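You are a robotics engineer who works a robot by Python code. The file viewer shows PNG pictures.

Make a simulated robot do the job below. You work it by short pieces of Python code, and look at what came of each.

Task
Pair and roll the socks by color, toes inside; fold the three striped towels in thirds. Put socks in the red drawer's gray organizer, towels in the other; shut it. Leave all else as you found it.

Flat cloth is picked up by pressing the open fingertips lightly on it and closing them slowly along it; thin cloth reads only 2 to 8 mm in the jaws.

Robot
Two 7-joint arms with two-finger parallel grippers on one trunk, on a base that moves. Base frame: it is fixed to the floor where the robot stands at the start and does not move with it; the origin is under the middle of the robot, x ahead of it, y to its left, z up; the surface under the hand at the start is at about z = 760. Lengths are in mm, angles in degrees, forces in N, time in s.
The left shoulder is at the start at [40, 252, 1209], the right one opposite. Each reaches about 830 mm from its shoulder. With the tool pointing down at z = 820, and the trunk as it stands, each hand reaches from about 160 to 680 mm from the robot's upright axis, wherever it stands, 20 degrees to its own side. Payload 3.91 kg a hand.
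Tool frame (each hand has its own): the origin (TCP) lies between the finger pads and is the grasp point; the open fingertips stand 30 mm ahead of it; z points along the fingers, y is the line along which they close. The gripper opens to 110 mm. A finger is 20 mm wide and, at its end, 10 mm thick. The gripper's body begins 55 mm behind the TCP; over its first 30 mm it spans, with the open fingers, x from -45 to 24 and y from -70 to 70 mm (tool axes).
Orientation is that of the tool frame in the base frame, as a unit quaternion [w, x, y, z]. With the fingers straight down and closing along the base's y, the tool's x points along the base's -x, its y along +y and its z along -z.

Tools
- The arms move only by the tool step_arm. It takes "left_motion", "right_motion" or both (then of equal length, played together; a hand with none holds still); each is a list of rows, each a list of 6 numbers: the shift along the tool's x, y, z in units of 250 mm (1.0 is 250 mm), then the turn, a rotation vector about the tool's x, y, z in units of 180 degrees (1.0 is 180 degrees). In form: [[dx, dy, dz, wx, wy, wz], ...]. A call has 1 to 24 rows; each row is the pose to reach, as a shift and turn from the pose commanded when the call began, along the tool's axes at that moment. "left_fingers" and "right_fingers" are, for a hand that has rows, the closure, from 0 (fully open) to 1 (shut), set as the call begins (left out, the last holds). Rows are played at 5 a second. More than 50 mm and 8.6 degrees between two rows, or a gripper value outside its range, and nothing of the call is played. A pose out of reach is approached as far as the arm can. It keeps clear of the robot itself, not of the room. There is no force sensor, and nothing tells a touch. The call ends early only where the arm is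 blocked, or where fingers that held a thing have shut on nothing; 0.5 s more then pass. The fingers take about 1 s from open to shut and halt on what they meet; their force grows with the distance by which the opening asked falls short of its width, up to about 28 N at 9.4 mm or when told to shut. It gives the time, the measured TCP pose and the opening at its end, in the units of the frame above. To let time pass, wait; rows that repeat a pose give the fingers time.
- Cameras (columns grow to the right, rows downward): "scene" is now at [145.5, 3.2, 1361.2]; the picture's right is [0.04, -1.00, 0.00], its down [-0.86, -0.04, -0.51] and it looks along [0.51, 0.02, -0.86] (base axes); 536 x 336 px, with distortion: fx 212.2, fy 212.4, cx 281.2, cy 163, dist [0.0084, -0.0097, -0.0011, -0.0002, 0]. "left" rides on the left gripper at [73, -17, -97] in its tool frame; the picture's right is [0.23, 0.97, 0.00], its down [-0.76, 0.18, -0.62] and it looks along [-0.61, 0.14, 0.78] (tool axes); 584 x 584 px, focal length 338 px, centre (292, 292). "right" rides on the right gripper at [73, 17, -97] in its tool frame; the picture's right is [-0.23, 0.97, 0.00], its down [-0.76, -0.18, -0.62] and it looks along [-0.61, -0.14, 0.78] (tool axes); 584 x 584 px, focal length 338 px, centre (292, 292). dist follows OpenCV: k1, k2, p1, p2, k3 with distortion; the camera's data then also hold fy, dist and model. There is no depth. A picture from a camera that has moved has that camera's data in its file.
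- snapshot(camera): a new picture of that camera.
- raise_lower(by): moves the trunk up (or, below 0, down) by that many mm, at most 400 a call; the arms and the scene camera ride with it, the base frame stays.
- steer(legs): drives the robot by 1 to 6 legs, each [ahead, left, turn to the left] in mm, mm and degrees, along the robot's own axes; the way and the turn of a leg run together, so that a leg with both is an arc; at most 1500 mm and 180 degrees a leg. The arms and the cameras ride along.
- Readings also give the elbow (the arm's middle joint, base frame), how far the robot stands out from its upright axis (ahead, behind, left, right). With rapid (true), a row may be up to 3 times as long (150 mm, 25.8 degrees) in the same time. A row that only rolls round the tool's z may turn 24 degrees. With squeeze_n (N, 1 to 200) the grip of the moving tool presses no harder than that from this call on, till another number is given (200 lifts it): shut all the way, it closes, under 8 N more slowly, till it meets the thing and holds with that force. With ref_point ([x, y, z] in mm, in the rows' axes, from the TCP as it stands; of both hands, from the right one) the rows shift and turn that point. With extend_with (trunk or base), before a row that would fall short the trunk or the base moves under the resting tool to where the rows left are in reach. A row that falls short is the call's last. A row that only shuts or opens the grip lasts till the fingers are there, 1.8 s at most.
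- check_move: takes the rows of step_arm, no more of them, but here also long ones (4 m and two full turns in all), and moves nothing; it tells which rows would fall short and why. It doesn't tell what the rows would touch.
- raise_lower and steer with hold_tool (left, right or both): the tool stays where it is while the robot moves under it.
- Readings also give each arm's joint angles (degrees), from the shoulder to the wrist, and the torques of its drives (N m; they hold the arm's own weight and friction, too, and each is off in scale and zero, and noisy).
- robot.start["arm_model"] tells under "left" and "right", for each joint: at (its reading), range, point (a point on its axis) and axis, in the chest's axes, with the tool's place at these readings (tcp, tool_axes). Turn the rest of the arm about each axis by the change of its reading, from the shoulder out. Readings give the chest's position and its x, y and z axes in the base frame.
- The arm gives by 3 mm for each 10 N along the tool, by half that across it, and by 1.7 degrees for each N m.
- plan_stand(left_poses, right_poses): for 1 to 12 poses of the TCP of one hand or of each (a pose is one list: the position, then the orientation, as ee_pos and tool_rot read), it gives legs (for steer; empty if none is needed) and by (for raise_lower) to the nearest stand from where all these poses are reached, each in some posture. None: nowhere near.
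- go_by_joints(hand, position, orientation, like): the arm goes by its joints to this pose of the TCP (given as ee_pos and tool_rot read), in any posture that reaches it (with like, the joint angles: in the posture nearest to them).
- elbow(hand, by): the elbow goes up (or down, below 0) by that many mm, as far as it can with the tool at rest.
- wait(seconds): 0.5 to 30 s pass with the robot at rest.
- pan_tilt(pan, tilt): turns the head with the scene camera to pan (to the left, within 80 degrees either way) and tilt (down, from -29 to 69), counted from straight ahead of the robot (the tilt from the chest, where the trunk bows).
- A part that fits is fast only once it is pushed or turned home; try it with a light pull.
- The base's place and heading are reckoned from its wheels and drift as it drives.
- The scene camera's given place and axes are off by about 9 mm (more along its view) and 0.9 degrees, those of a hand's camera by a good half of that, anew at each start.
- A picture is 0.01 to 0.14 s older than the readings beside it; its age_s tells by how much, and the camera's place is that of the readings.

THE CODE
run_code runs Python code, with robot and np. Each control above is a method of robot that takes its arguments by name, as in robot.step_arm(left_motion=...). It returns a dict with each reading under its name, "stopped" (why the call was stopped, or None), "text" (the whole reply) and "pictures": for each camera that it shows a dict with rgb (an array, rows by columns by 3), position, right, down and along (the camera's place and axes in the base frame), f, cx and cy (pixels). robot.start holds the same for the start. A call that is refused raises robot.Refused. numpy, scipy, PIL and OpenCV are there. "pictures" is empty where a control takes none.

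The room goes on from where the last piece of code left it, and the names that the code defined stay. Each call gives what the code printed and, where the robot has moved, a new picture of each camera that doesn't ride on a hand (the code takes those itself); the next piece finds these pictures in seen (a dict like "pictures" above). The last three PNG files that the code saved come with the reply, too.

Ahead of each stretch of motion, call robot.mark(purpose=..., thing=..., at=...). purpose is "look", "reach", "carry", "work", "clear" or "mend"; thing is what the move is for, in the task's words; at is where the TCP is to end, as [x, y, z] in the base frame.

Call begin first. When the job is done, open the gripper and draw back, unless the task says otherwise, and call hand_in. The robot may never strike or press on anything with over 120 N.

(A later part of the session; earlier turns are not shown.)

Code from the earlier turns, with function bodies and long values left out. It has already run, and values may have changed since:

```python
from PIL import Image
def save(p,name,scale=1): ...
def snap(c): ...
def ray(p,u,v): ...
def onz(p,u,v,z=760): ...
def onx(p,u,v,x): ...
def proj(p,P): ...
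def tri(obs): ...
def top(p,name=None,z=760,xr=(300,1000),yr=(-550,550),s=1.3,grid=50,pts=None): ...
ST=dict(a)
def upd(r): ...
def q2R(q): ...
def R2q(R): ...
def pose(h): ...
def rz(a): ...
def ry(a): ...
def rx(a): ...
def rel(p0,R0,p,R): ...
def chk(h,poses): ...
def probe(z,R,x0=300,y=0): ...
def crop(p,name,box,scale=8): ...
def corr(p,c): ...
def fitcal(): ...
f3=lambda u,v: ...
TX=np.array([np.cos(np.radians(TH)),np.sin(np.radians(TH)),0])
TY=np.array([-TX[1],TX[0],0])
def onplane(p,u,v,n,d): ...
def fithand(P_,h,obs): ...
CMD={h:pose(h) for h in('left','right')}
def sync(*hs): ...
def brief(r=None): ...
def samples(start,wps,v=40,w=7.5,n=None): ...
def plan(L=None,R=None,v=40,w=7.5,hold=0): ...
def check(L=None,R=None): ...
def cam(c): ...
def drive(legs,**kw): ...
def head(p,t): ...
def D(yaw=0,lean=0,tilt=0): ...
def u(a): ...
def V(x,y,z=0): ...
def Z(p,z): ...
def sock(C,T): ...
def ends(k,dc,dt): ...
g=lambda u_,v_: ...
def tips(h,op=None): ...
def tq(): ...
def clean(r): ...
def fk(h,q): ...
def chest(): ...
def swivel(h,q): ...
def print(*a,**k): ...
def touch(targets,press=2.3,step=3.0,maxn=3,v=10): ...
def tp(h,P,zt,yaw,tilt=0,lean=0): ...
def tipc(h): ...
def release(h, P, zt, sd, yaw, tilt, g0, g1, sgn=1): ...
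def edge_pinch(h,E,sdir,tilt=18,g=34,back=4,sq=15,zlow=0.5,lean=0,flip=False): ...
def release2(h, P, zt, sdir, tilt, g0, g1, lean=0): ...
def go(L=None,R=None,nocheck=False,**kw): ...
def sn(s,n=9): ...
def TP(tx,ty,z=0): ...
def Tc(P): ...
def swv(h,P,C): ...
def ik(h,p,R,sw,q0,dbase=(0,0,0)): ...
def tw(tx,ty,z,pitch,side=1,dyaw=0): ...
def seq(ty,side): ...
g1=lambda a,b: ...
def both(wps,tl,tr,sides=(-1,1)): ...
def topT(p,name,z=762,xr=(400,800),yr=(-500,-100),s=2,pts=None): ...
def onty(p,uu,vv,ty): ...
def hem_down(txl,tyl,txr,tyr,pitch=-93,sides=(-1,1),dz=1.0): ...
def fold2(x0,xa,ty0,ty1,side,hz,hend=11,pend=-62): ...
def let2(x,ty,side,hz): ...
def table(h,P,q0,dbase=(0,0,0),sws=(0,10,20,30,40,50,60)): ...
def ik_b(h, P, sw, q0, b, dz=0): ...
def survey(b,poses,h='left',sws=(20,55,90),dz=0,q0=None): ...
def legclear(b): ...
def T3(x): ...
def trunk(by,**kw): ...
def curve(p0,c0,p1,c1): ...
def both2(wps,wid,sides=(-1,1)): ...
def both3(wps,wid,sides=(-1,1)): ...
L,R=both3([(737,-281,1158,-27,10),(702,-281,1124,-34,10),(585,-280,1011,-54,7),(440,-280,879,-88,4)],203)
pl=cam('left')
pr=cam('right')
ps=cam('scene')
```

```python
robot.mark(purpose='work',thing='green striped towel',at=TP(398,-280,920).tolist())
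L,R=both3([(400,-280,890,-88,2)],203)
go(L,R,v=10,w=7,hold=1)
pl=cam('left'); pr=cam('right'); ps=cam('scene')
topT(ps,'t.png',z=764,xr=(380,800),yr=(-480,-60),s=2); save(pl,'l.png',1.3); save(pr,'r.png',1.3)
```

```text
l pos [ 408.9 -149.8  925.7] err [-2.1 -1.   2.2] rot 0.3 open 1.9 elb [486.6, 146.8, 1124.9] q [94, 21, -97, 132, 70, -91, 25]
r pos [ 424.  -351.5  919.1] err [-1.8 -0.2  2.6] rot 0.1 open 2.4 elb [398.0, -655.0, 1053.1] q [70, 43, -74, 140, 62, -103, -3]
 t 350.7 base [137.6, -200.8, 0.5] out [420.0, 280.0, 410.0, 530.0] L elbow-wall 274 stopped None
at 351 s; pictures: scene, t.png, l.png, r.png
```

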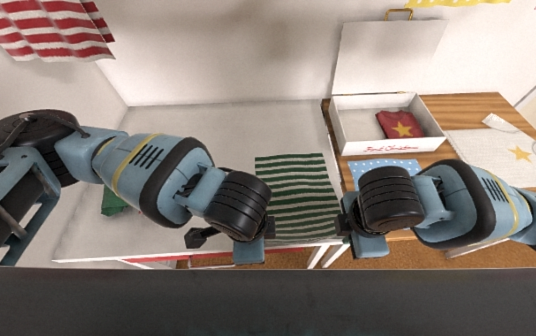

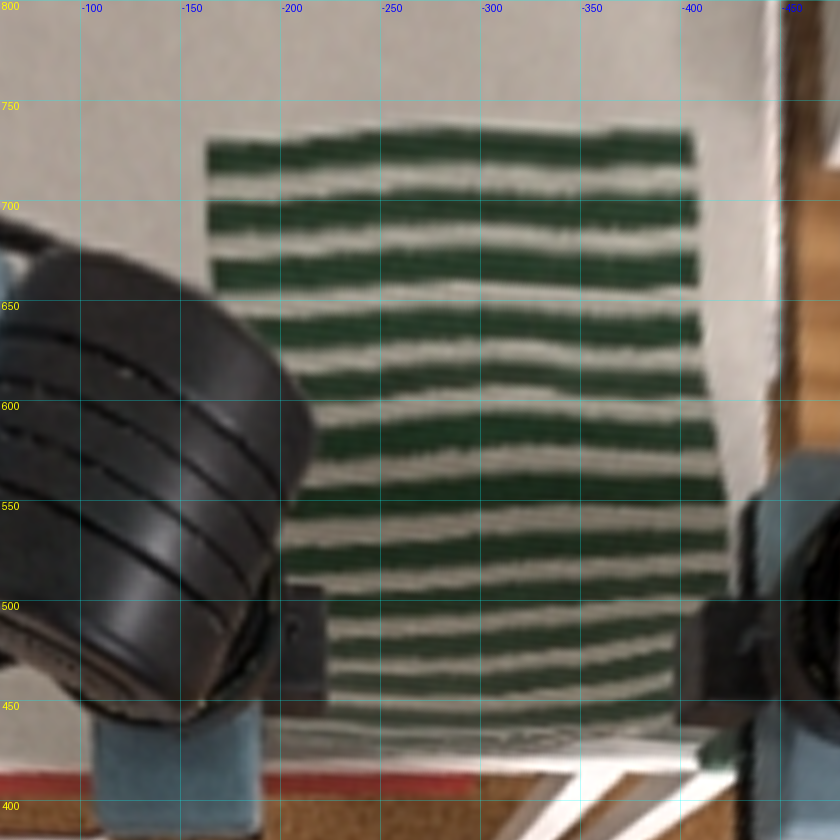

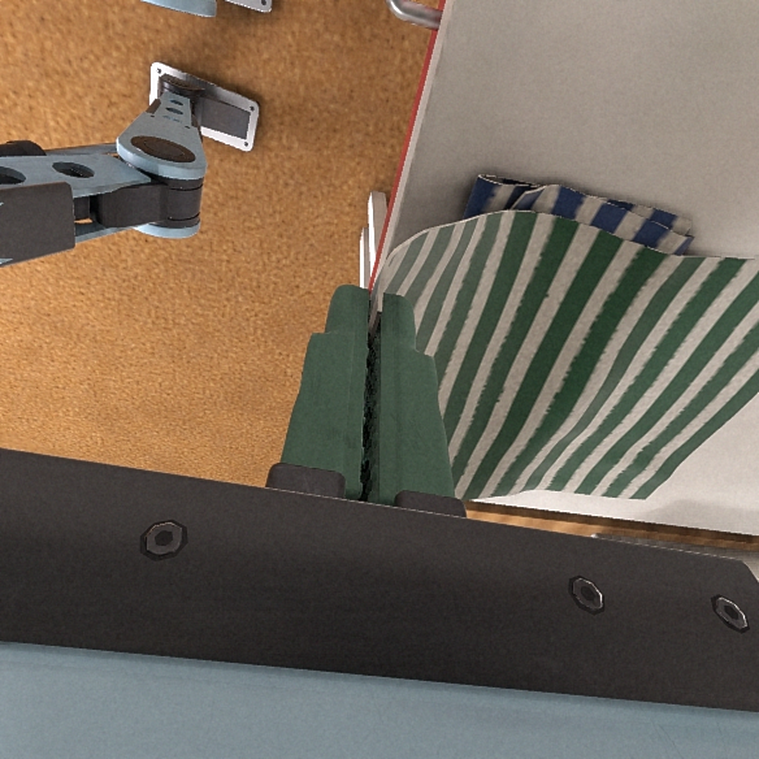

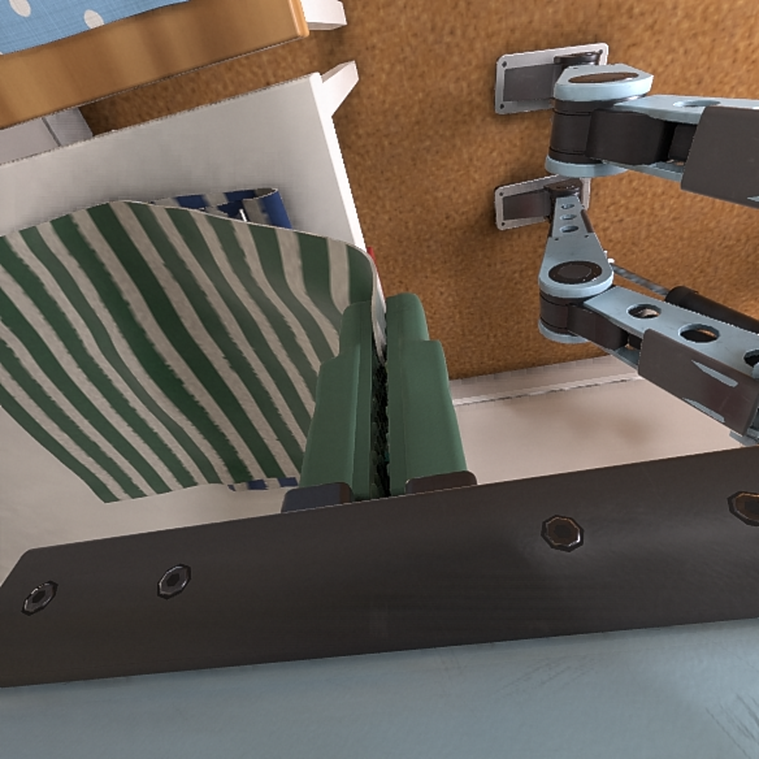

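```python
robot.mark(purpose='work',thing='green striped towel',at=TP(575,-280,810).tolist())
L,R=both3([(400,-280,896,-88,0),(446,-280,885,-92,0),(460,-280,881,-96,0),(502,-280,840,-106,0),(560,-280,783,-120,0)],203)
go(L,R,v=18,w=7)
pl=cam('left'); pr=cam('right'); ps=cam('scene')
topT(ps,'t.png',z=770,xr=(380,800),yr=(-480,-60),s=2); save(pl,'l.png',1.3); save(pr,'r.png',1.3)
```

```text
l pos [ 584.9 -137.2  813.4] err [-1.6 -1.3  1.9] rot 0.2 open 1.9 elb [482.0, 84.9, 1075.0] q [85, 10, -92, 61, 97, -91, -36]
r pos [ 599.4 -337.4  808.7] err [-2.   1.   2.2] rot 0.2 open 2.4 elb [466.0, -524.0, 1046.1] q [77, 18, -78, 63, 82, -102, -49]
 t 354.2 base [137.5, -200.8, 0.5] out [620.0, 280.0, 350.0, 400.0] L elbow-wall 336 stopped None
at 354 s; pictures: scene, t.png, l.png, r.png
```

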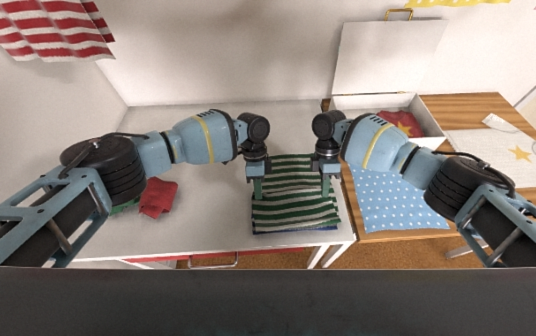

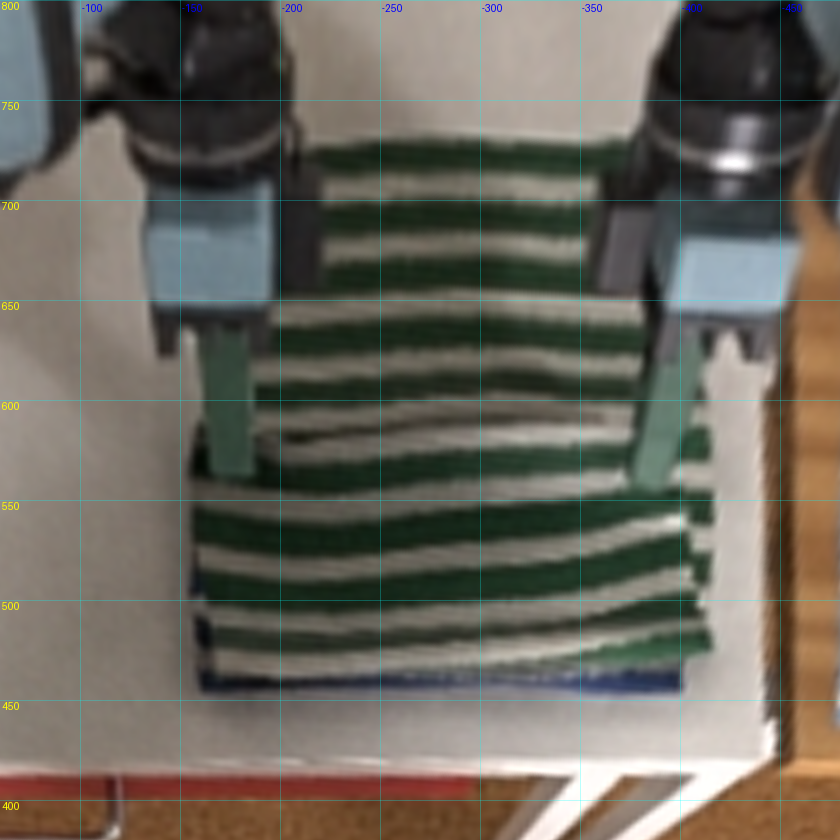

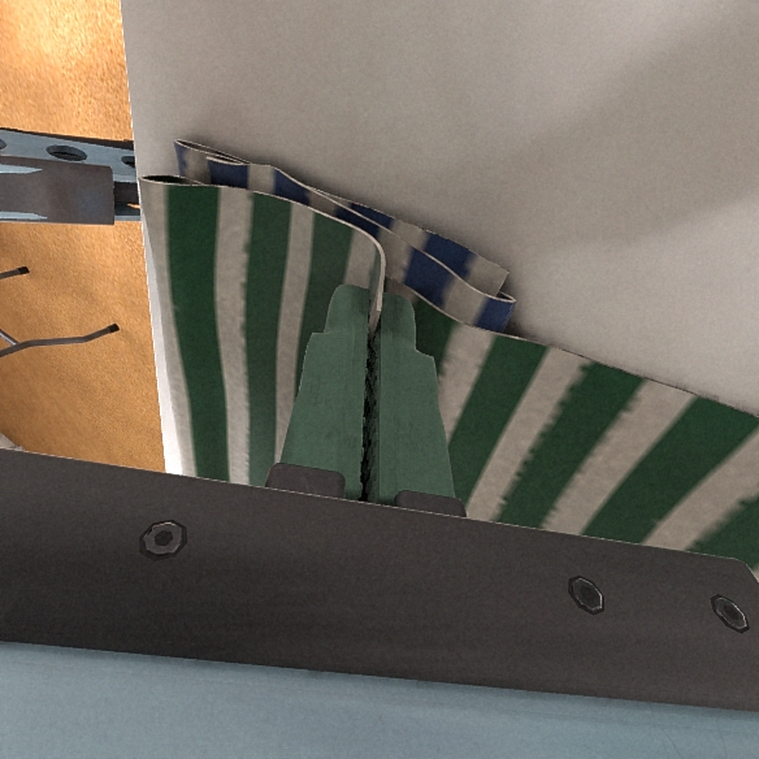

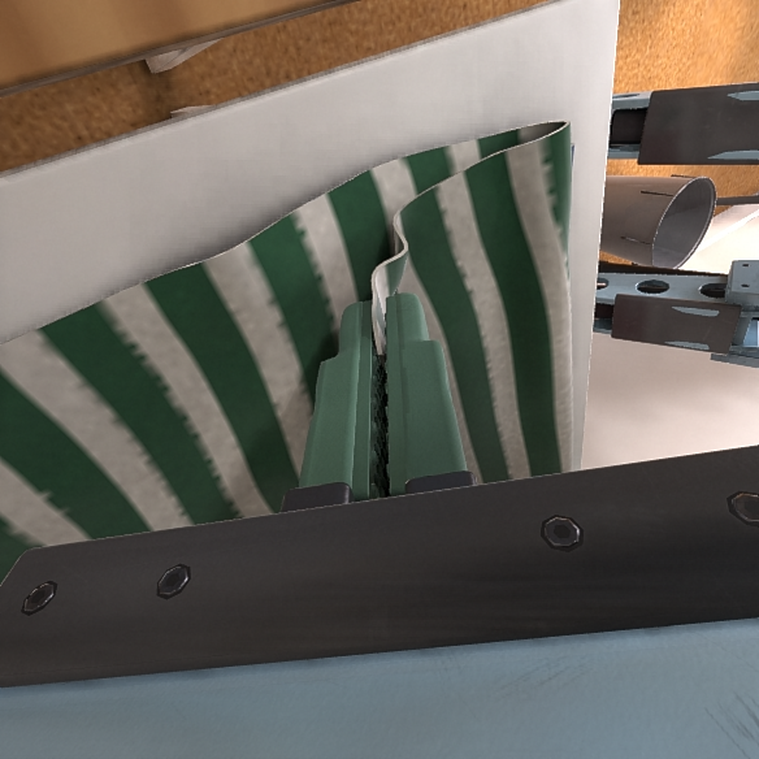

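```python
robot.mark(purpose='work',thing='green striped towel',at=TP(587,-381,805).tolist())
go(None,[tw(572,-383,780,-120,1)],v=12,quiet=True)
robot.mark(purpose='clear',thing='green striped towel',at=TP(600,-280,835).tolist())
go([tw(562,-178.5,792,-120,-1),tw(567,-178.5,796,-120,-1),tw(592,-179,808,-118,-1)],[tw(574,-383,787,-120,1),tw(579,-383,791,-120,1),tw(604,-383,803,-118,1)],lf=34,rf=34,v=9,w=7,quiet=True)
robot.mark(purpose='reach',thing='green striped towel',at=TP(710,-285,820).tolist())
L,R=both([(662,810,-104),(710,790,-90)],-185,-386)
go(L,R,v=25,w=8)
ps=cam('scene'); pl=cam('left'); pr=cam('right')
topT(ps,'t.png',z=766,xr=(380,800),yr=(-480,-60),s=2); save(pl,'l.png',1.3); save(pr,'r.png',1.3)
```

```text
l pos [ 720.5 -132.6  824.5] err [-1.1 -0.1  2. ] rot 0.4 open 33.8 elb [495.8, 58.0, 1107.0] q [91, 6, -96, 50, 82, -73, -40]
r pos [ 734.4 -332.5  819.3] err [-2.   0.5  1.8] rot 0.3 open 34.4 elb [485.0, -500.9, 1075.9] q [84, 14, -79, 53, 68, -80, -55]
 t 358.1 base [137.6, -200.8, 0.5] out [650.0, 280.0, 330.0, 380.0] L elbow-wall 363 stopped None
at 358 s; pictures: scene, t.png, l.png, r.png
```

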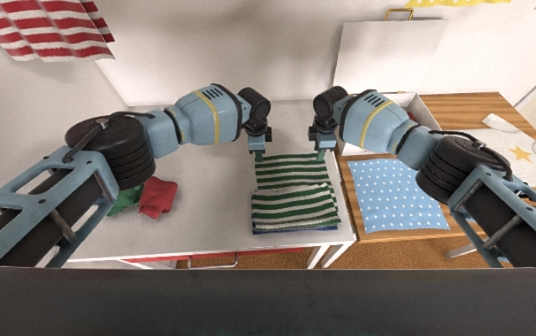

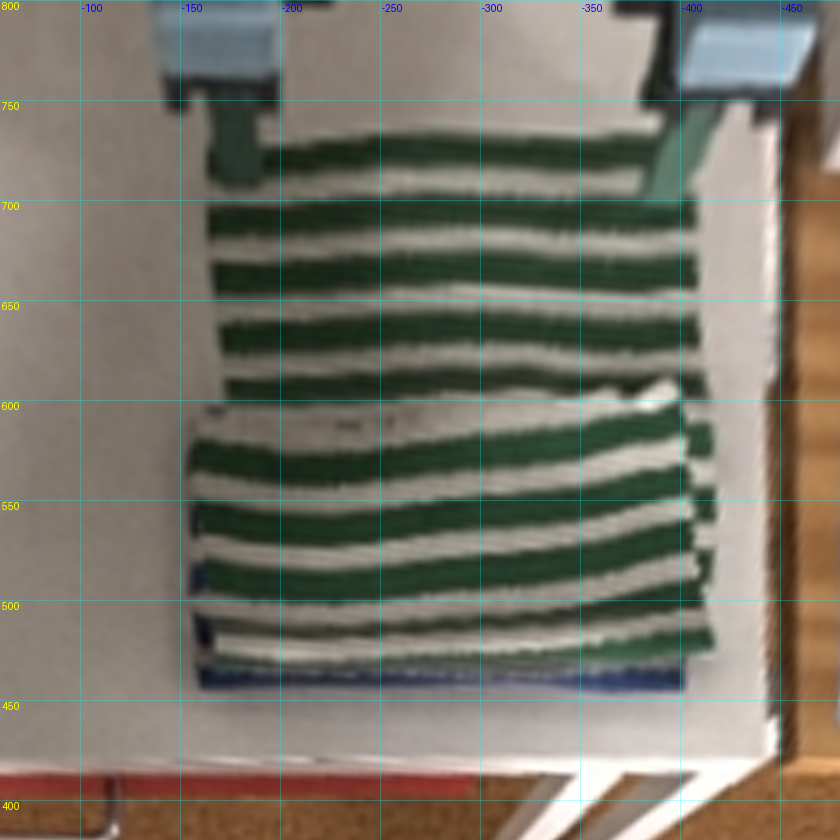

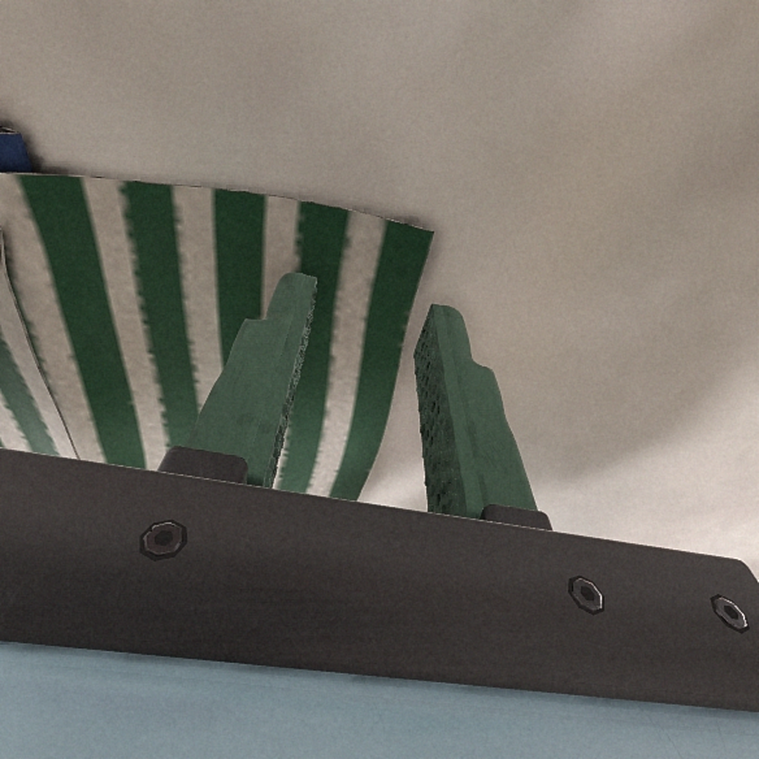

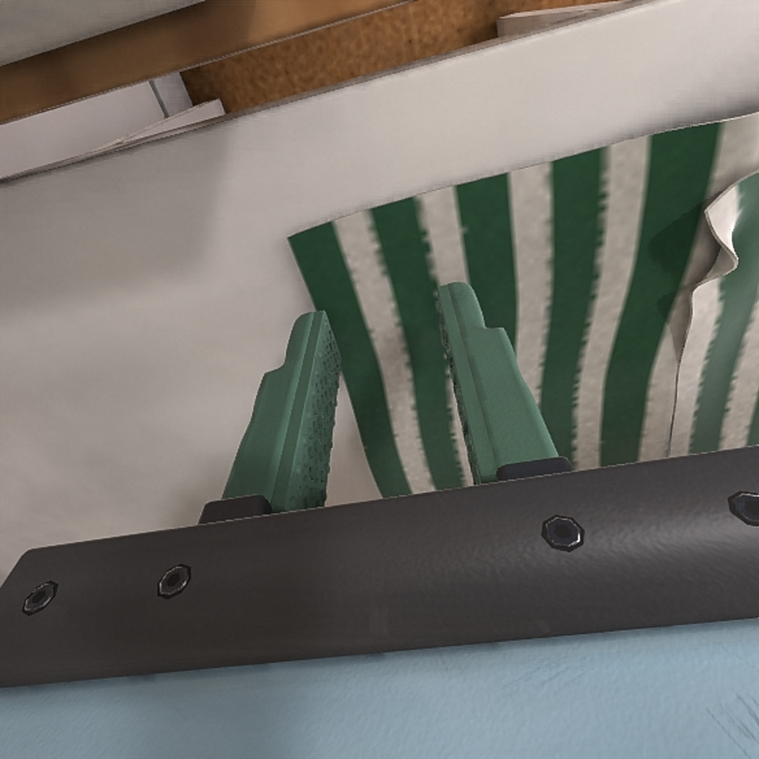

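```python
cl=Tc(onz(pl,*g(433,231),764)); el=Tc(onz(pl,*g(416,295),764)); cr=Tc(onz(pr,*g(288,238),761)); er=Tc(onz(pr,*g(314,305),761))
print(cl.round(1),el.round(1),cr.round(1),er.round(1))
print('flap hem',Tc(onz(pl,*g(3,232),782)).round(0),Tc(onz(pl,*g(75,458),780)).round(0),Tc(onz(pr,*g(706,211),778)).round(0),Tc(onz(pr,*g(672,452),776)).round(0))
robot.mark(purpose='reach',thing='green striped towel',at=TP(712,-286,790).tolist())
xl,xr=el[0]-15.5,er[0]-15.5; yl,yr=cl[1]-21,cr[1]+21
zc=hem_down(xl,yl,xr,yr,pitch=-90.5,dz=0.0)
print(zc); brief()
pl=cam('left'); pr=cam('right'); crop(pl,'l.png',(180,130,440,330),3); crop(pr,'r.png',(150,130,410,330),3)
```

```text
[ 725.6 -165.2  764. ] [ 726.8 -189.9  764. ] [ 735.3 -409.4  761. ] [ 734.8 -382.5  761. ]
flap hem [ 596. -190.  782.] [ 596. -297.  780.] [ 607. -395.  778.] [ 596. -282.  776.]
left cmd 791.0 meas 792.8 tq [27.5, 0.59, 2.59, 0.19]
right cmd 785.5 meas 788.9 tq [19.1, -0.22, 4.52, 1.28]
{'left': np.float64(792.8), 'right': np.float64(788.9)}
l pos [ 721.1 -133.2  792.8] err [-2.2  0.3  1.8] rot 0.3 open 33.8 elb [489.1, 37.9, 1089.0] q [88, 2, -96, 42, 81, -71, -44]
r pos [ 744.  -333.3  788.9] err [-2.   1.3  3.4] rot 0.3 open 34.2 elb [485.0, -472.1, 1067.1] q [82, 9, -78, 42, 68, -76, -61]
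 t 359.8 base [137.6, -200.8, 0.5] out [660.0, 280.0, 310.0, 350.0] L elbow-wall 383 stopped None
at 360 s; pictures: scene, l.png, r.png
```

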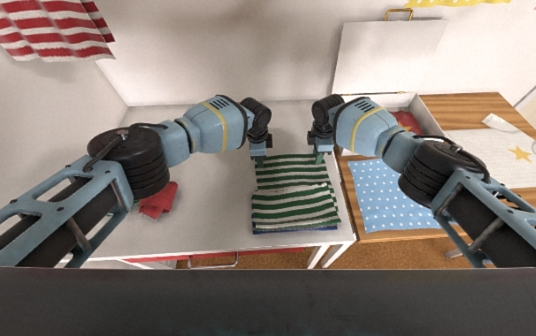

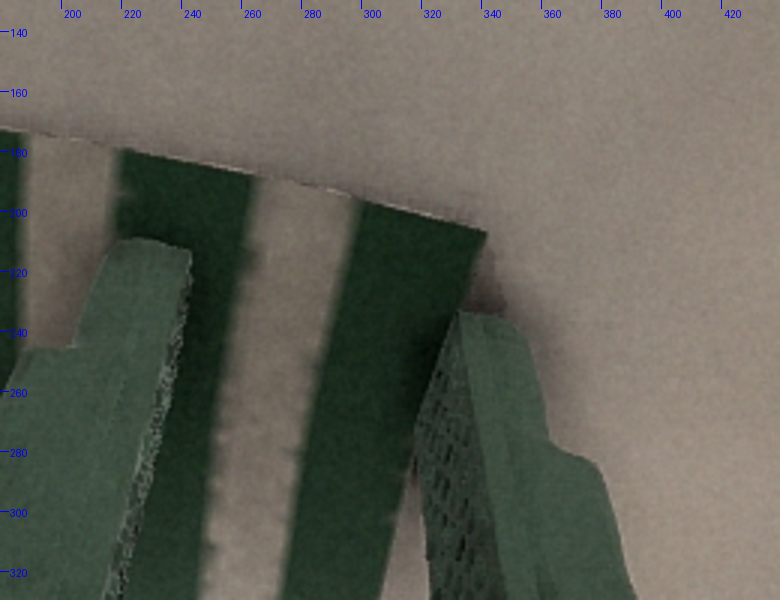

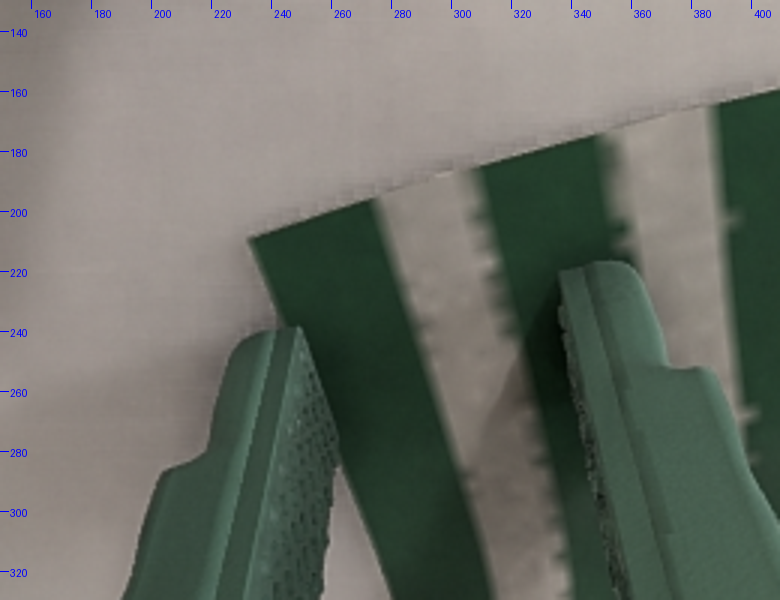

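```python
go([(CMD['left'][0]+V(0,0,-3.4),CMD['left'][1])],[(CMD['right'][0]+V(0,0,-0.3),CMD['right'][1])],v=4)
print(ST['left_joint torques'],ST['right_joint torques'])
robot.mark(purpose='work',thing='green striped towel',at=TP(703,-286,790).tolist())
go([(CMD['left'][0]-11*TX,CMD['left'][1])],[(CMD['right'][0]-11*TX,CMD['right'][1])],lf=0,rf=0,v=3.7,hold=3,squeeze_n=15)
ps=cam('scene'); pl=cam('left'); pr=cam('right'); crop(pl,'l.png',(150,110,440,330),3); crop(pr,'r.png',(150,110,440,330),3)
topT(ps,'t.png',z=770,xr=(380,800),yr=(-480,-60),s=2)
```

```text
l pos [ 721.9 -133.3  791.6] err [-1.4  0.2  4. ] rot 0.3 open 34.0 elb [489.1, 36.0, 1087.9] q [88, 2, -96, 41, 81, -71, -44]
r pos [ 743.9 -333.3  788.9] err [-2.1  1.3  3.7] rot 0.3 open 34.3 elb [485.0, -472.1, 1067.1] q [82, 9, -78, 42, 68, -76, -61]
 t 360.3 base [137.6, -200.8, 0.5] out [660.0, 280.0, 310.0, 350.0] L elbow-wall 385 stopped None
[24.75, -0.32, 2.8, -0.11, -0.06, -0.06, 0.03] [18.64, -1.24, 4.67, 0.77, 0.12, 0.07, -0.18]
l pos [ 710.5 -135.2  791.8] err [-1.8 -0.9  4.2] rot 0.2 open 6.6 elb [489.2, 51.0, 1088.0] q [88, 5, -96, 48, 80, -71, -40]
r pos [ 732.8 -334.1  788.9] err [-2.3  1.3  3.7] rot 0.4 open 0.0 elb [481.0, -490.0, 1062.9] q [81, 12, -78, 48, 67, -77, -58]
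 t 362.0 base [137.6, -200.8, 0.5] out [650.0, 280.0, 320.0, 370.0] L elbow-wall 370 stopped None
at 362 s; pictures: scene, l.png, r.png, t.png
```

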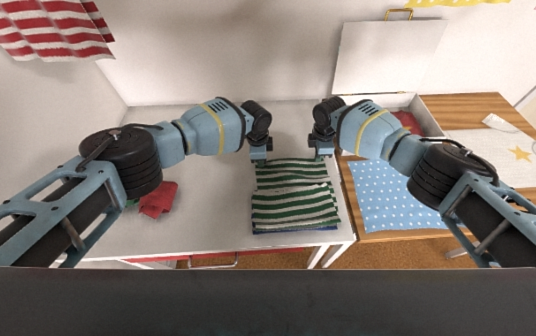

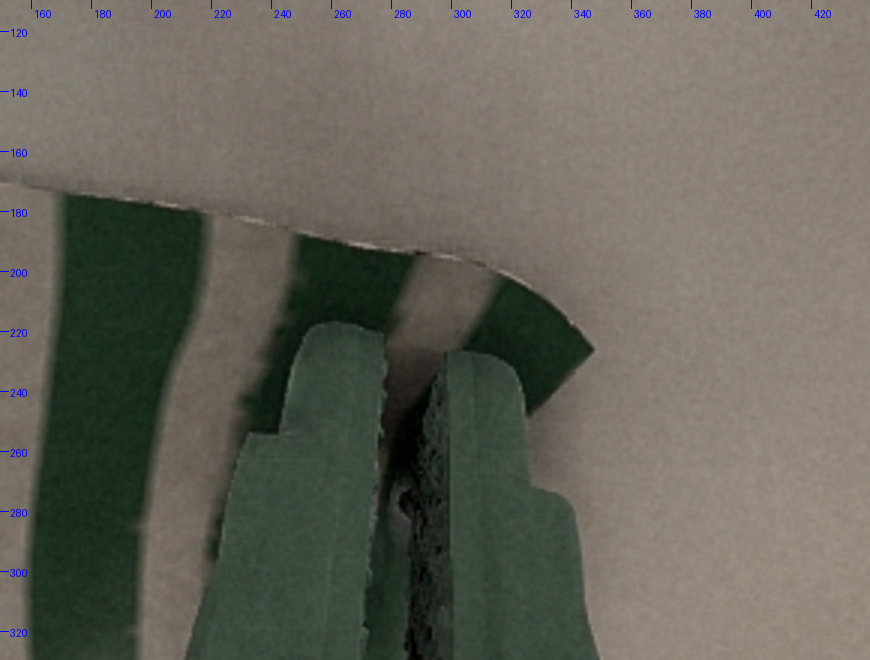

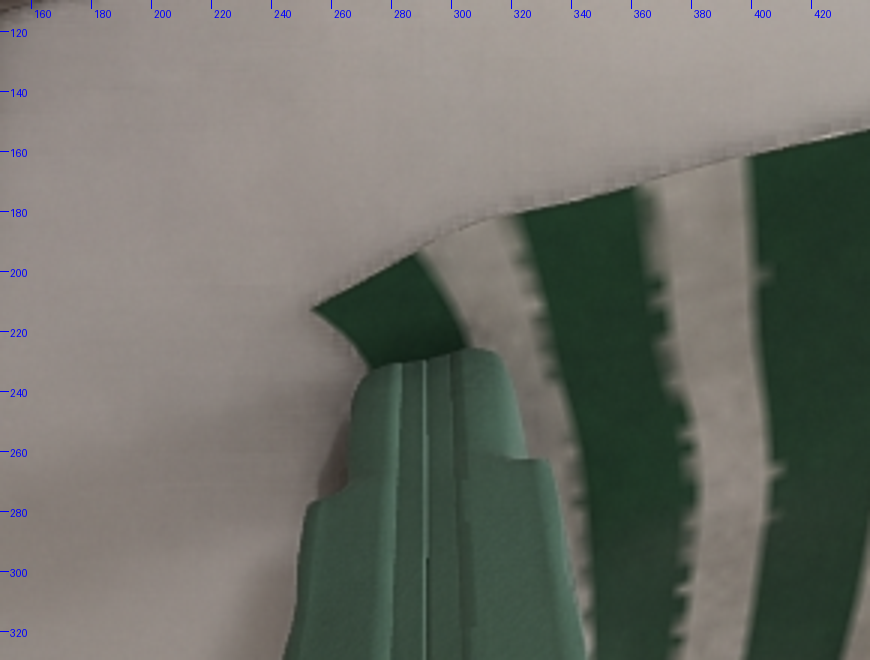

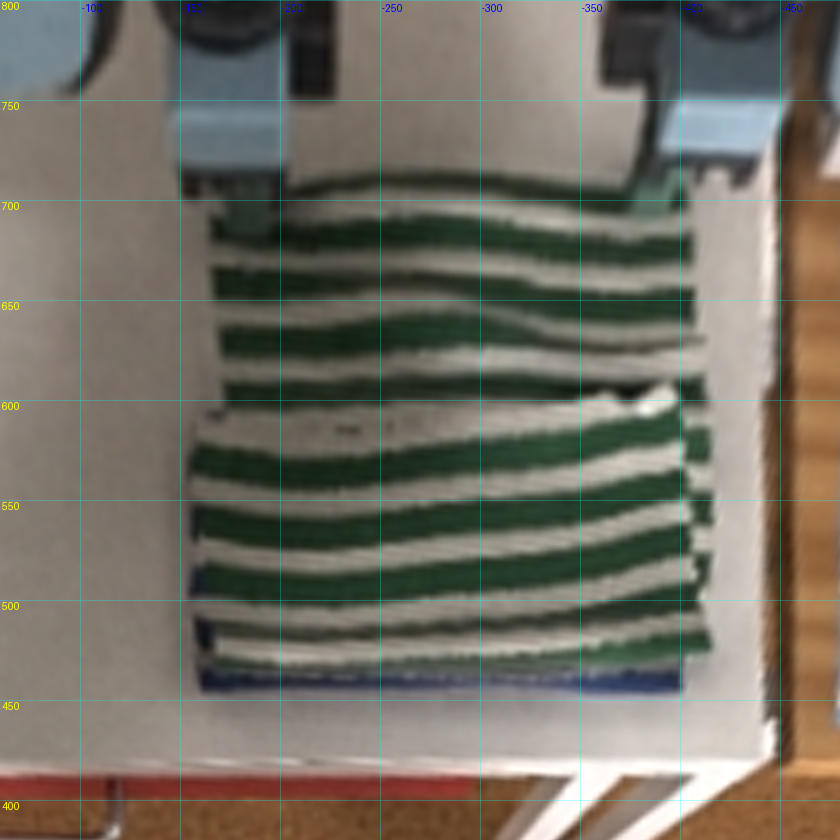

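```python
def mpitch(h):
    z=pose(h)[1].apply([0,0,1]); return round(np.degrees(np.arctan2(z[2],z@TX)),2),round(np.degrees(np.arcsin(z@TY)),2)
print(mpitch('left'),mpitch('right'))
robot.mark(purpose='mend',thing='green striped towel',at=TP(718,-286,795).tolist())
go([(CMD['left'][0]+10*TX+V(0,0,1),CMD['left'][1])],[(CMD['right'][0]+11*TX+V(0,0,0.5),CMD['right'][1])],lf=34,rf=34,v=4,hold=1,quiet=True)
sync()
go([tw(xl+4,yl,767,-92.2,-1)],[tw(xr+4,yr,764,-92.2,1)],v=6)
print(mpitch('left'),mpitch('right'))
ps=cam('scene'); pl=cam('left'); pr=cam('right'); crop(pl,'l.png',(150,110,440,330),3); crop(pr,'r.png',(150,110,440,330),3)
topT(ps,'t.png',z=770,xr=(380,800),yr=(-480,-60),s=2)
```

```text
(np.float64(-90.32), np.float64(0.01)) (np.float64(-90.31), np.float64(0.34))
l pos [ 727.8 -133.4  796.1] err [-0.4 -0.2 -0.9] rot 0.3 open 33.6 elb [489.0, 21.9, 1089.0] q [88, 0, -94, 36, 82, -73, -48]
r pos [ 750.8 -334.3  792.4] err [-0.1 -0.  -1.6] rot 0.3 open 34.0 elb [488.0, -453.0, 1073.0] q [83, 6, -77, 34, 68, -77, -65]
 t 363.7 base [137.6, -200.8, 0.5] out [670.0, 280.0, 310.0, 330.0] L elbow-wall 399 stopped None
(np.float64(-92.11), np.float64(0.07)) (np.float64(-92.12), np.float64(-0.25))
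at 364 s; pictures: scene, l.png, r.png, t.png
```

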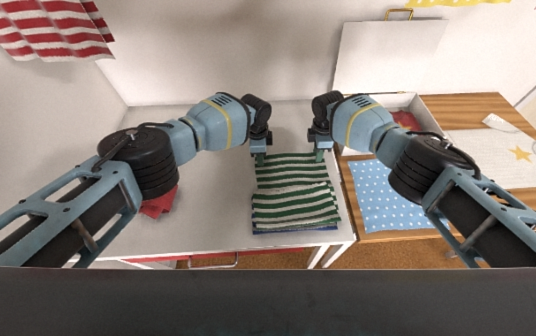

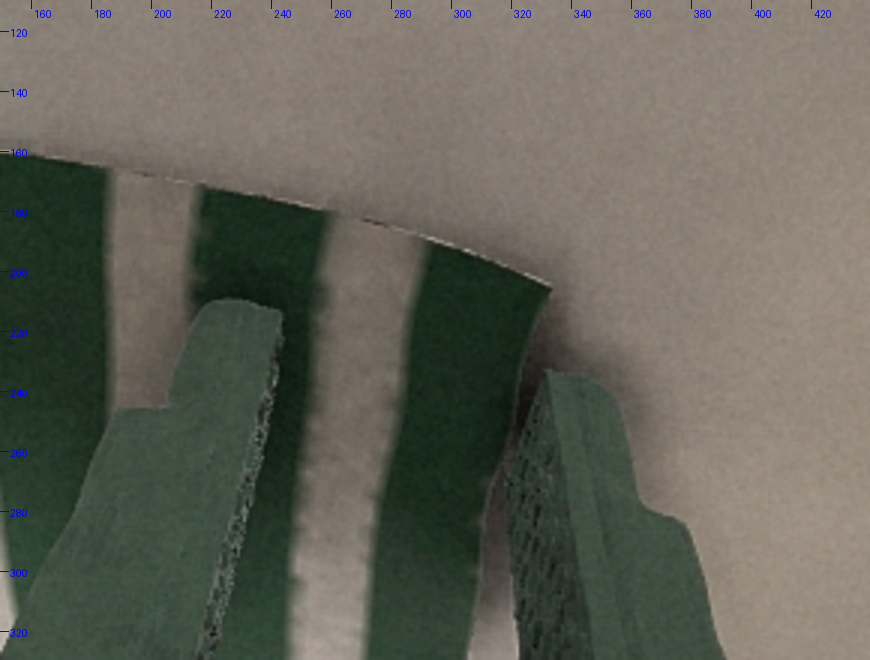

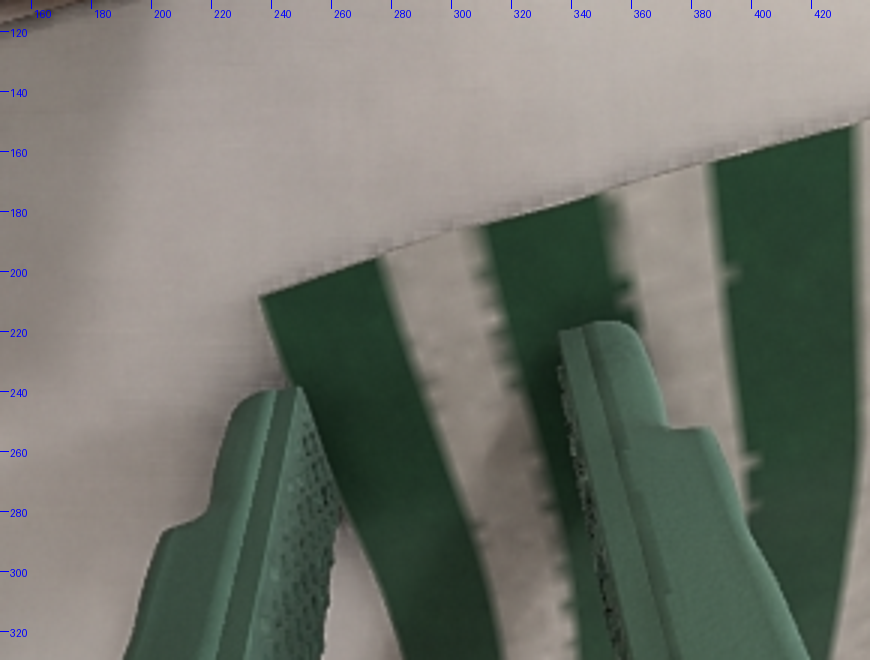

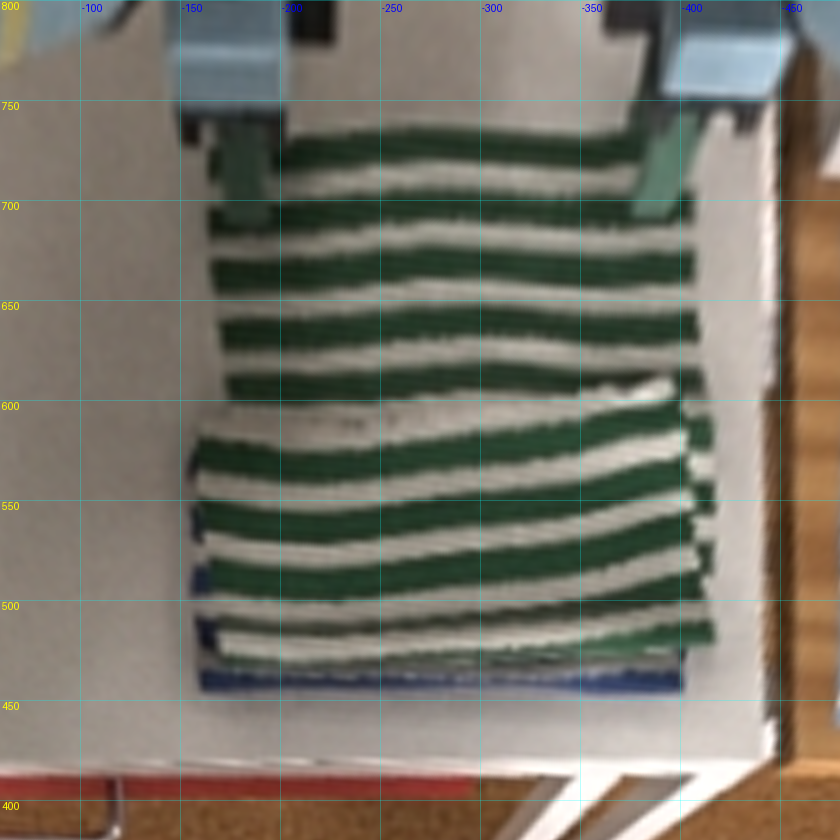

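```python
robot.mark(purpose='reach',thing='green striped towel',at=TP(722,-286,790).tolist())
go([tw(xl+5.5,yl,765,-92.1,-1),tw(xl+5.5,yl,759.2,-92.1,-1)],[tw(xr+9.5,yr,763,-92.1,1),tw(xr+9.5,yr,756.2,-92.1,1)],v=5)
pl1=cam('left'); pr1=cam('right')
print(mpitch('left'),mpitch('right'))
robot.mark(purpose='work',thing='green striped towel',at=TP(710,-286,790).tolist())
go([(CMD['left'][0]-12*TX,CMD['left'][1])],[(CMD['right'][0]-12*TX,CMD['right'][1])],lf=0,rf=0,v=4,hold=3,squeeze_n=15)
ps=cam('scene'); pl=cam('left'); pr=cam('right')
im=np.vstack([np.hstack([p['rgb'][130:330,170:420] for p in (pl1,pr1)]),np.hstack([p['rgb'][130:330,170:420] for p in (pl,pr)])]); Image.fromarray(im).resize((1250,1000),Image.BICUBIC).save('h.png')
topT(ps,'t.png',z=770,xr=(380,800),yr=(-480,-60),s=2)
```

```text
l pos [ 729.9 -133.4  790.7] err [ 0.3 -0.3  1.5] rot 0.2 open 33.6 elb [486.0, 10.0, 1087.0] q [87, -2, -94, 31, 82, -72, -51]
r pos [ 757.  -333.3  788.8] err [0.7 0.6 2.6] rot 0.4 open 33.8 elb [488.1, -429.0, 1077.0] q [84, 1, -77, 25, 69, -75, -69]
 t 364.8 base [137.5, -200.8, 0.5] out [680.0, 280.0, 310.0, 310.0] L elbow-wall 411 stopped None
(np.float64(-91.94), np.float64(0.07)) (np.float64(-91.79), np.float64(-0.26))
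l pos [ 717.8 -134.7  791.3] err [ 0.2 -0.7  2.1] rot 0.3 open 2.9 elb [487.9, 31.9, 1086.0] q [87, 1, -94, 40, 81, -73, -45]
r pos [ 744.7 -334.   788.5] err [0.3 0.8 2.3] rot 0.5 open 2.5 elb [485.9, -460.8, 1068.1] q [82, 7, -77, 38, 68, -77, -63]
 t 366.2 base [137.6, -200.8, 0.5] out [660.0, 280.0, 310.0, 340.0] L elbow-wall 389 stopped None
at 366 s; pictures: scene, h.png, t.png
```

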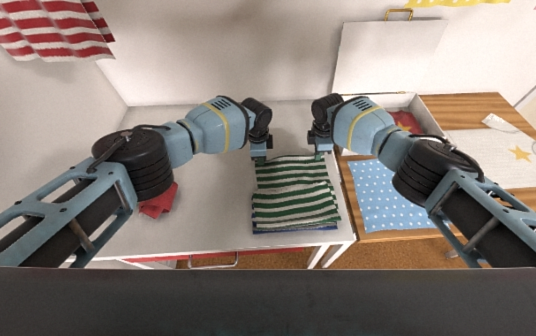

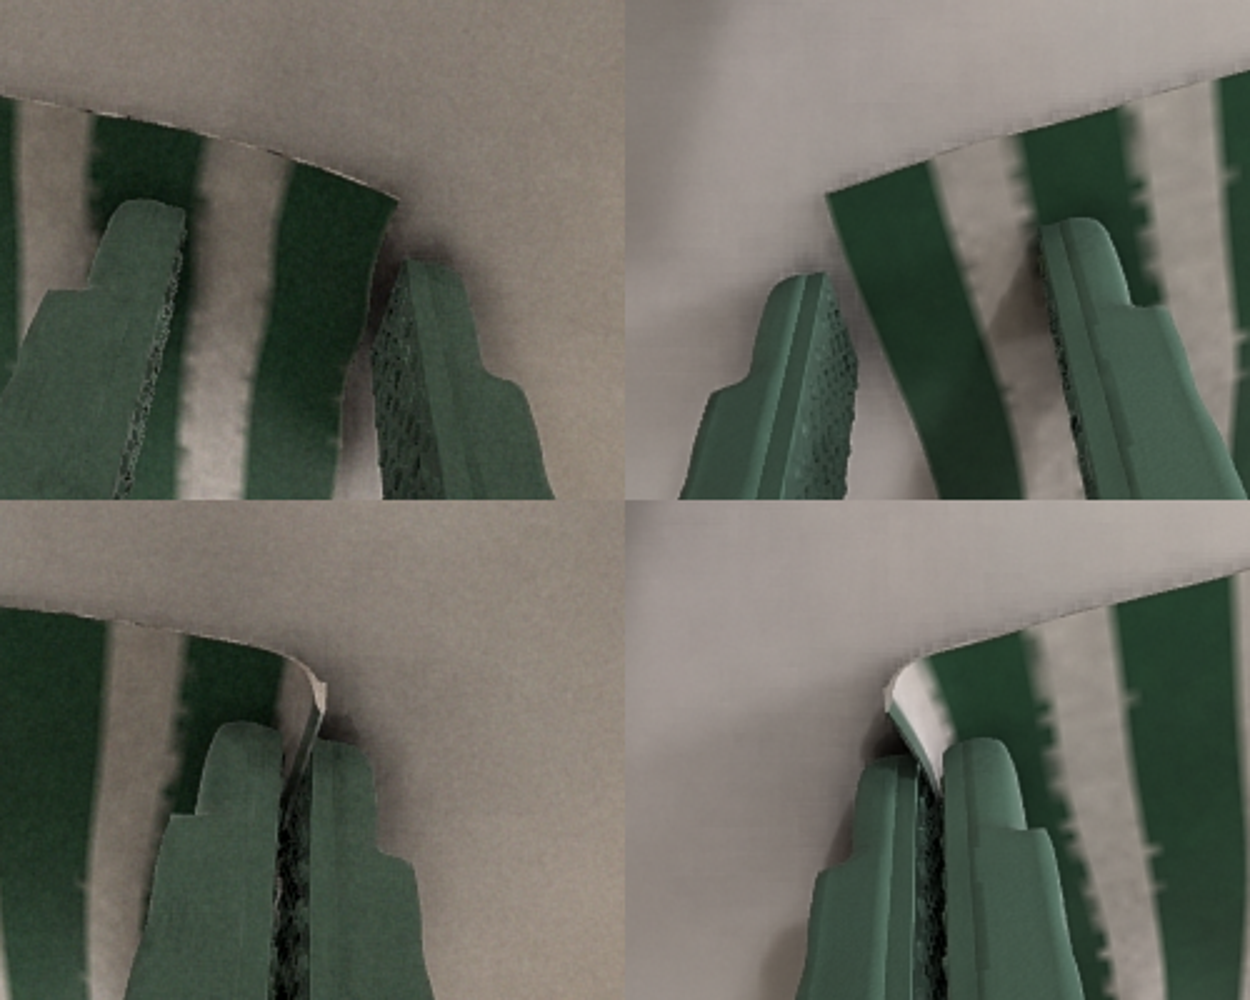

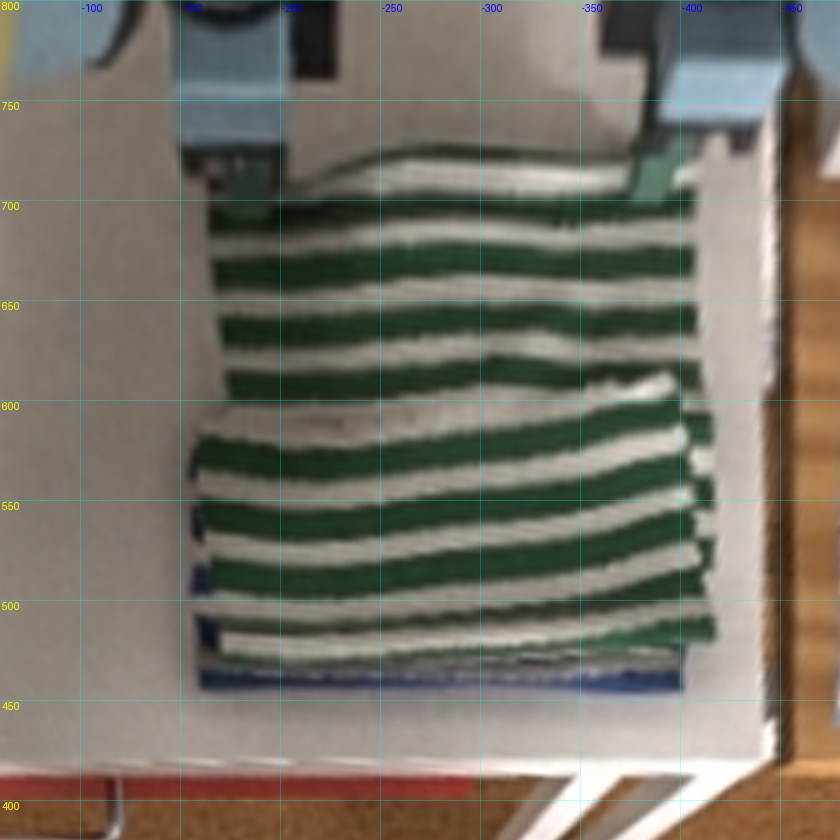

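```python
robot.mark(purpose='work',thing='green striped towel',at=TP(495,-284,812).tolist())
x0l,x0r=Tc(tipc('left'))[0],Tc(tipc('right'))[0]; print(x0l,x0r)
L=fold2(x0l+2,597,yl,-183,-1,763.5+14); R=fold2(x0r+2,610,yr,-386,1,760+14)
go(L,R,v=20,w=7)
ps=cam('scene'); pl=cam('left'); pr=cam('right')
topT(ps,'t.png',z=776,xr=(380,800),yr=(-480,-60),s=2); save(pl,'l.png',1.3); save(pr,'r.png',1.3)
```

```text
704.9928600017039 717.3000073842644
l pos [ 499.6 -147.8  812.9] err [-0.4 -1.  -2.1] rot 0.4 open 2.8 elb [477.3, 128.9, 1082.0] q [88, 18, -115, 117, 31, -86, 27]
r pos [ 528.1 -347.6  809.3] err [-0.4  0.6 -2.2] rot 0.4 open 2.6 elb [383.3, -653.1, 1031.9] q [67, 42, -90, 123, 20, -79, -6]
 t 370.8 base [137.6, -200.8, 0.5] out [420.0, 280.0, 390.0, 520.0] L elbow-wall 291 stopped None
at 371 s; pictures: scene, t.png, l.png, r.png
```

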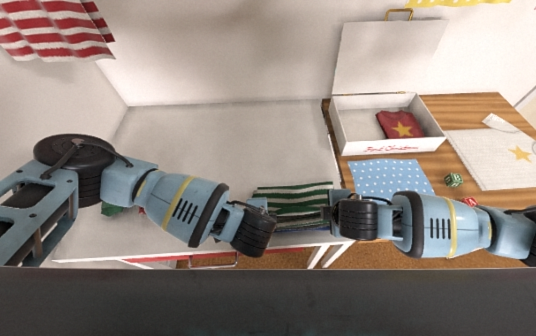

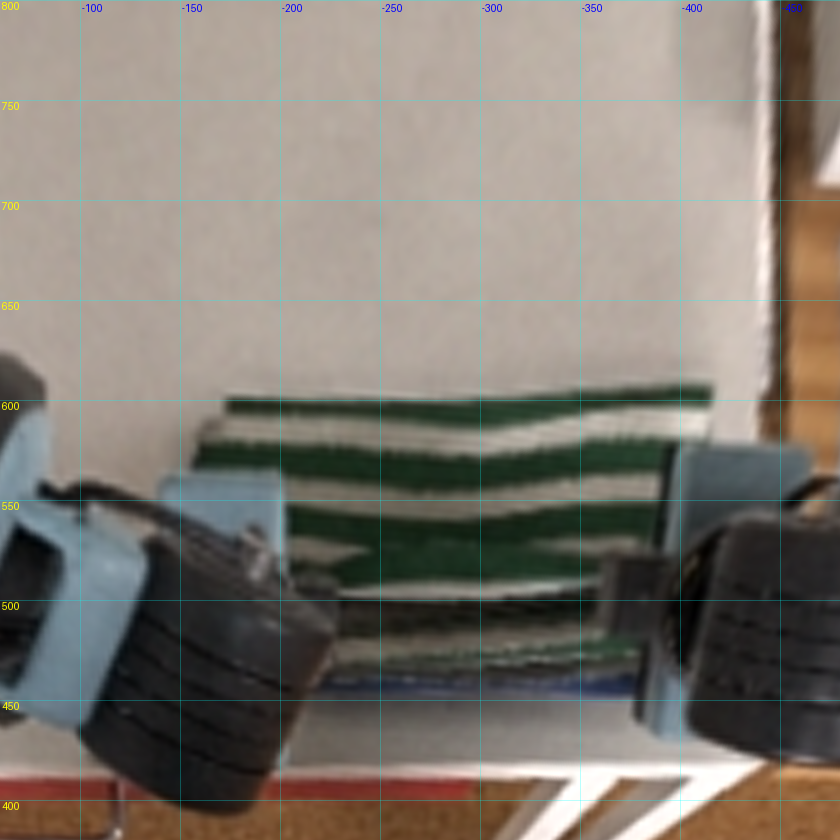

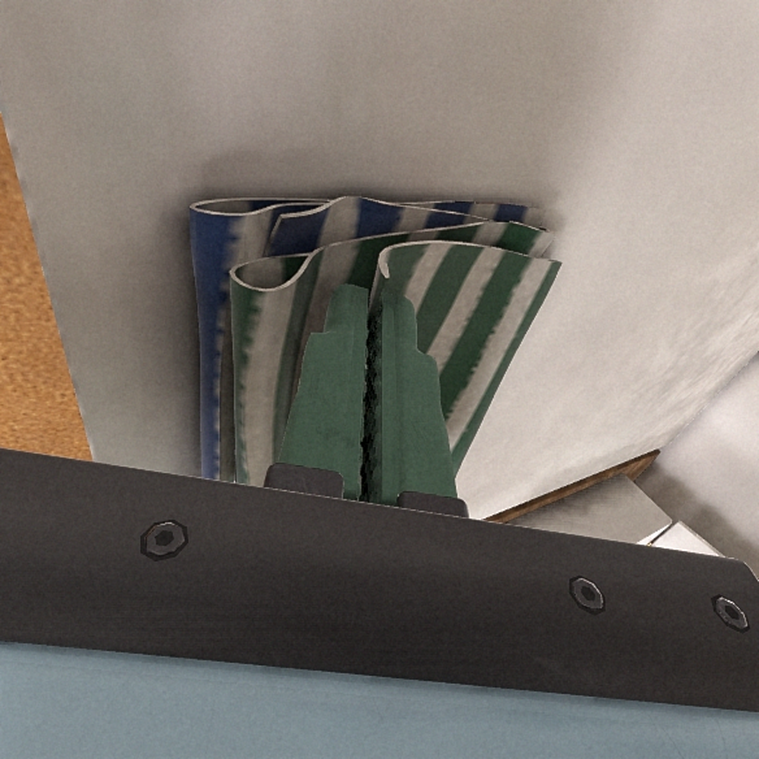

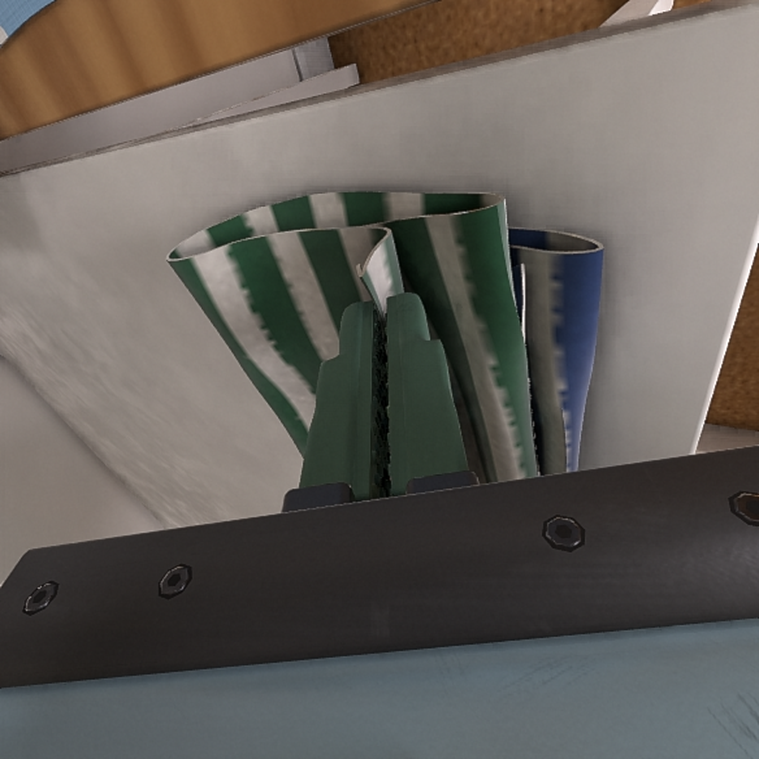

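```python
xl1,xr1=Tc(CMD['left'][0]+30*CMD['left'][1].apply([0,0,1]))[0],Tc(CMD['right'][0]+30*CMD['right'][1].apply([0,0,1]))[0]; print(xl1,xr1)
go([tw(xl1-4,-183,789.5,-60,-1)],[tw(xr1-8,-386,786,-60,1)],v=10,quiet=True)
robot.mark(purpose='clear',thing='green striped towel',at=TP(450,-284,870).tolist())
go(let2(xl1-2,-183,-1,763.5+16),let2(xr1-6,-386,1,760+16),lf=24,rf=24,v=11,w=5)
ps=cam('scene'); pl=cam('left'); pr=cam('right')
topT(ps,'t.png',z=776,xr=(380,800),yr=(-480,-60),s=2); save(pl,'l.png',1.3); save(pr,'r.png',1.3)
```

```text
502.0071399982961 515.6999926157356
l pos [ 449.7 -150.9  861.4] err [-0.3 -0.5 -2.2] rot 0.6 open 23.8 elb [481.9, 137.9, 1101.0] q [90, 20, -107, 126, 50, -88, 25]
r pos [ 474.6 -352.3  857.7] err [ 0.1 -0.1 -2.4] rot 0.4 open 23.6 elb [392.0, -660.8, 1053.0] q [71, 44, -87, 133, 41, -90, -6]
 t 373.4 base [137.6, -200.8, 0.5] out [420.0, 280.0, 400.0, 530.0] L elbow-wall 283 stopped None
at 373 s; pictures: scene, t.png, l.png, r.png
```

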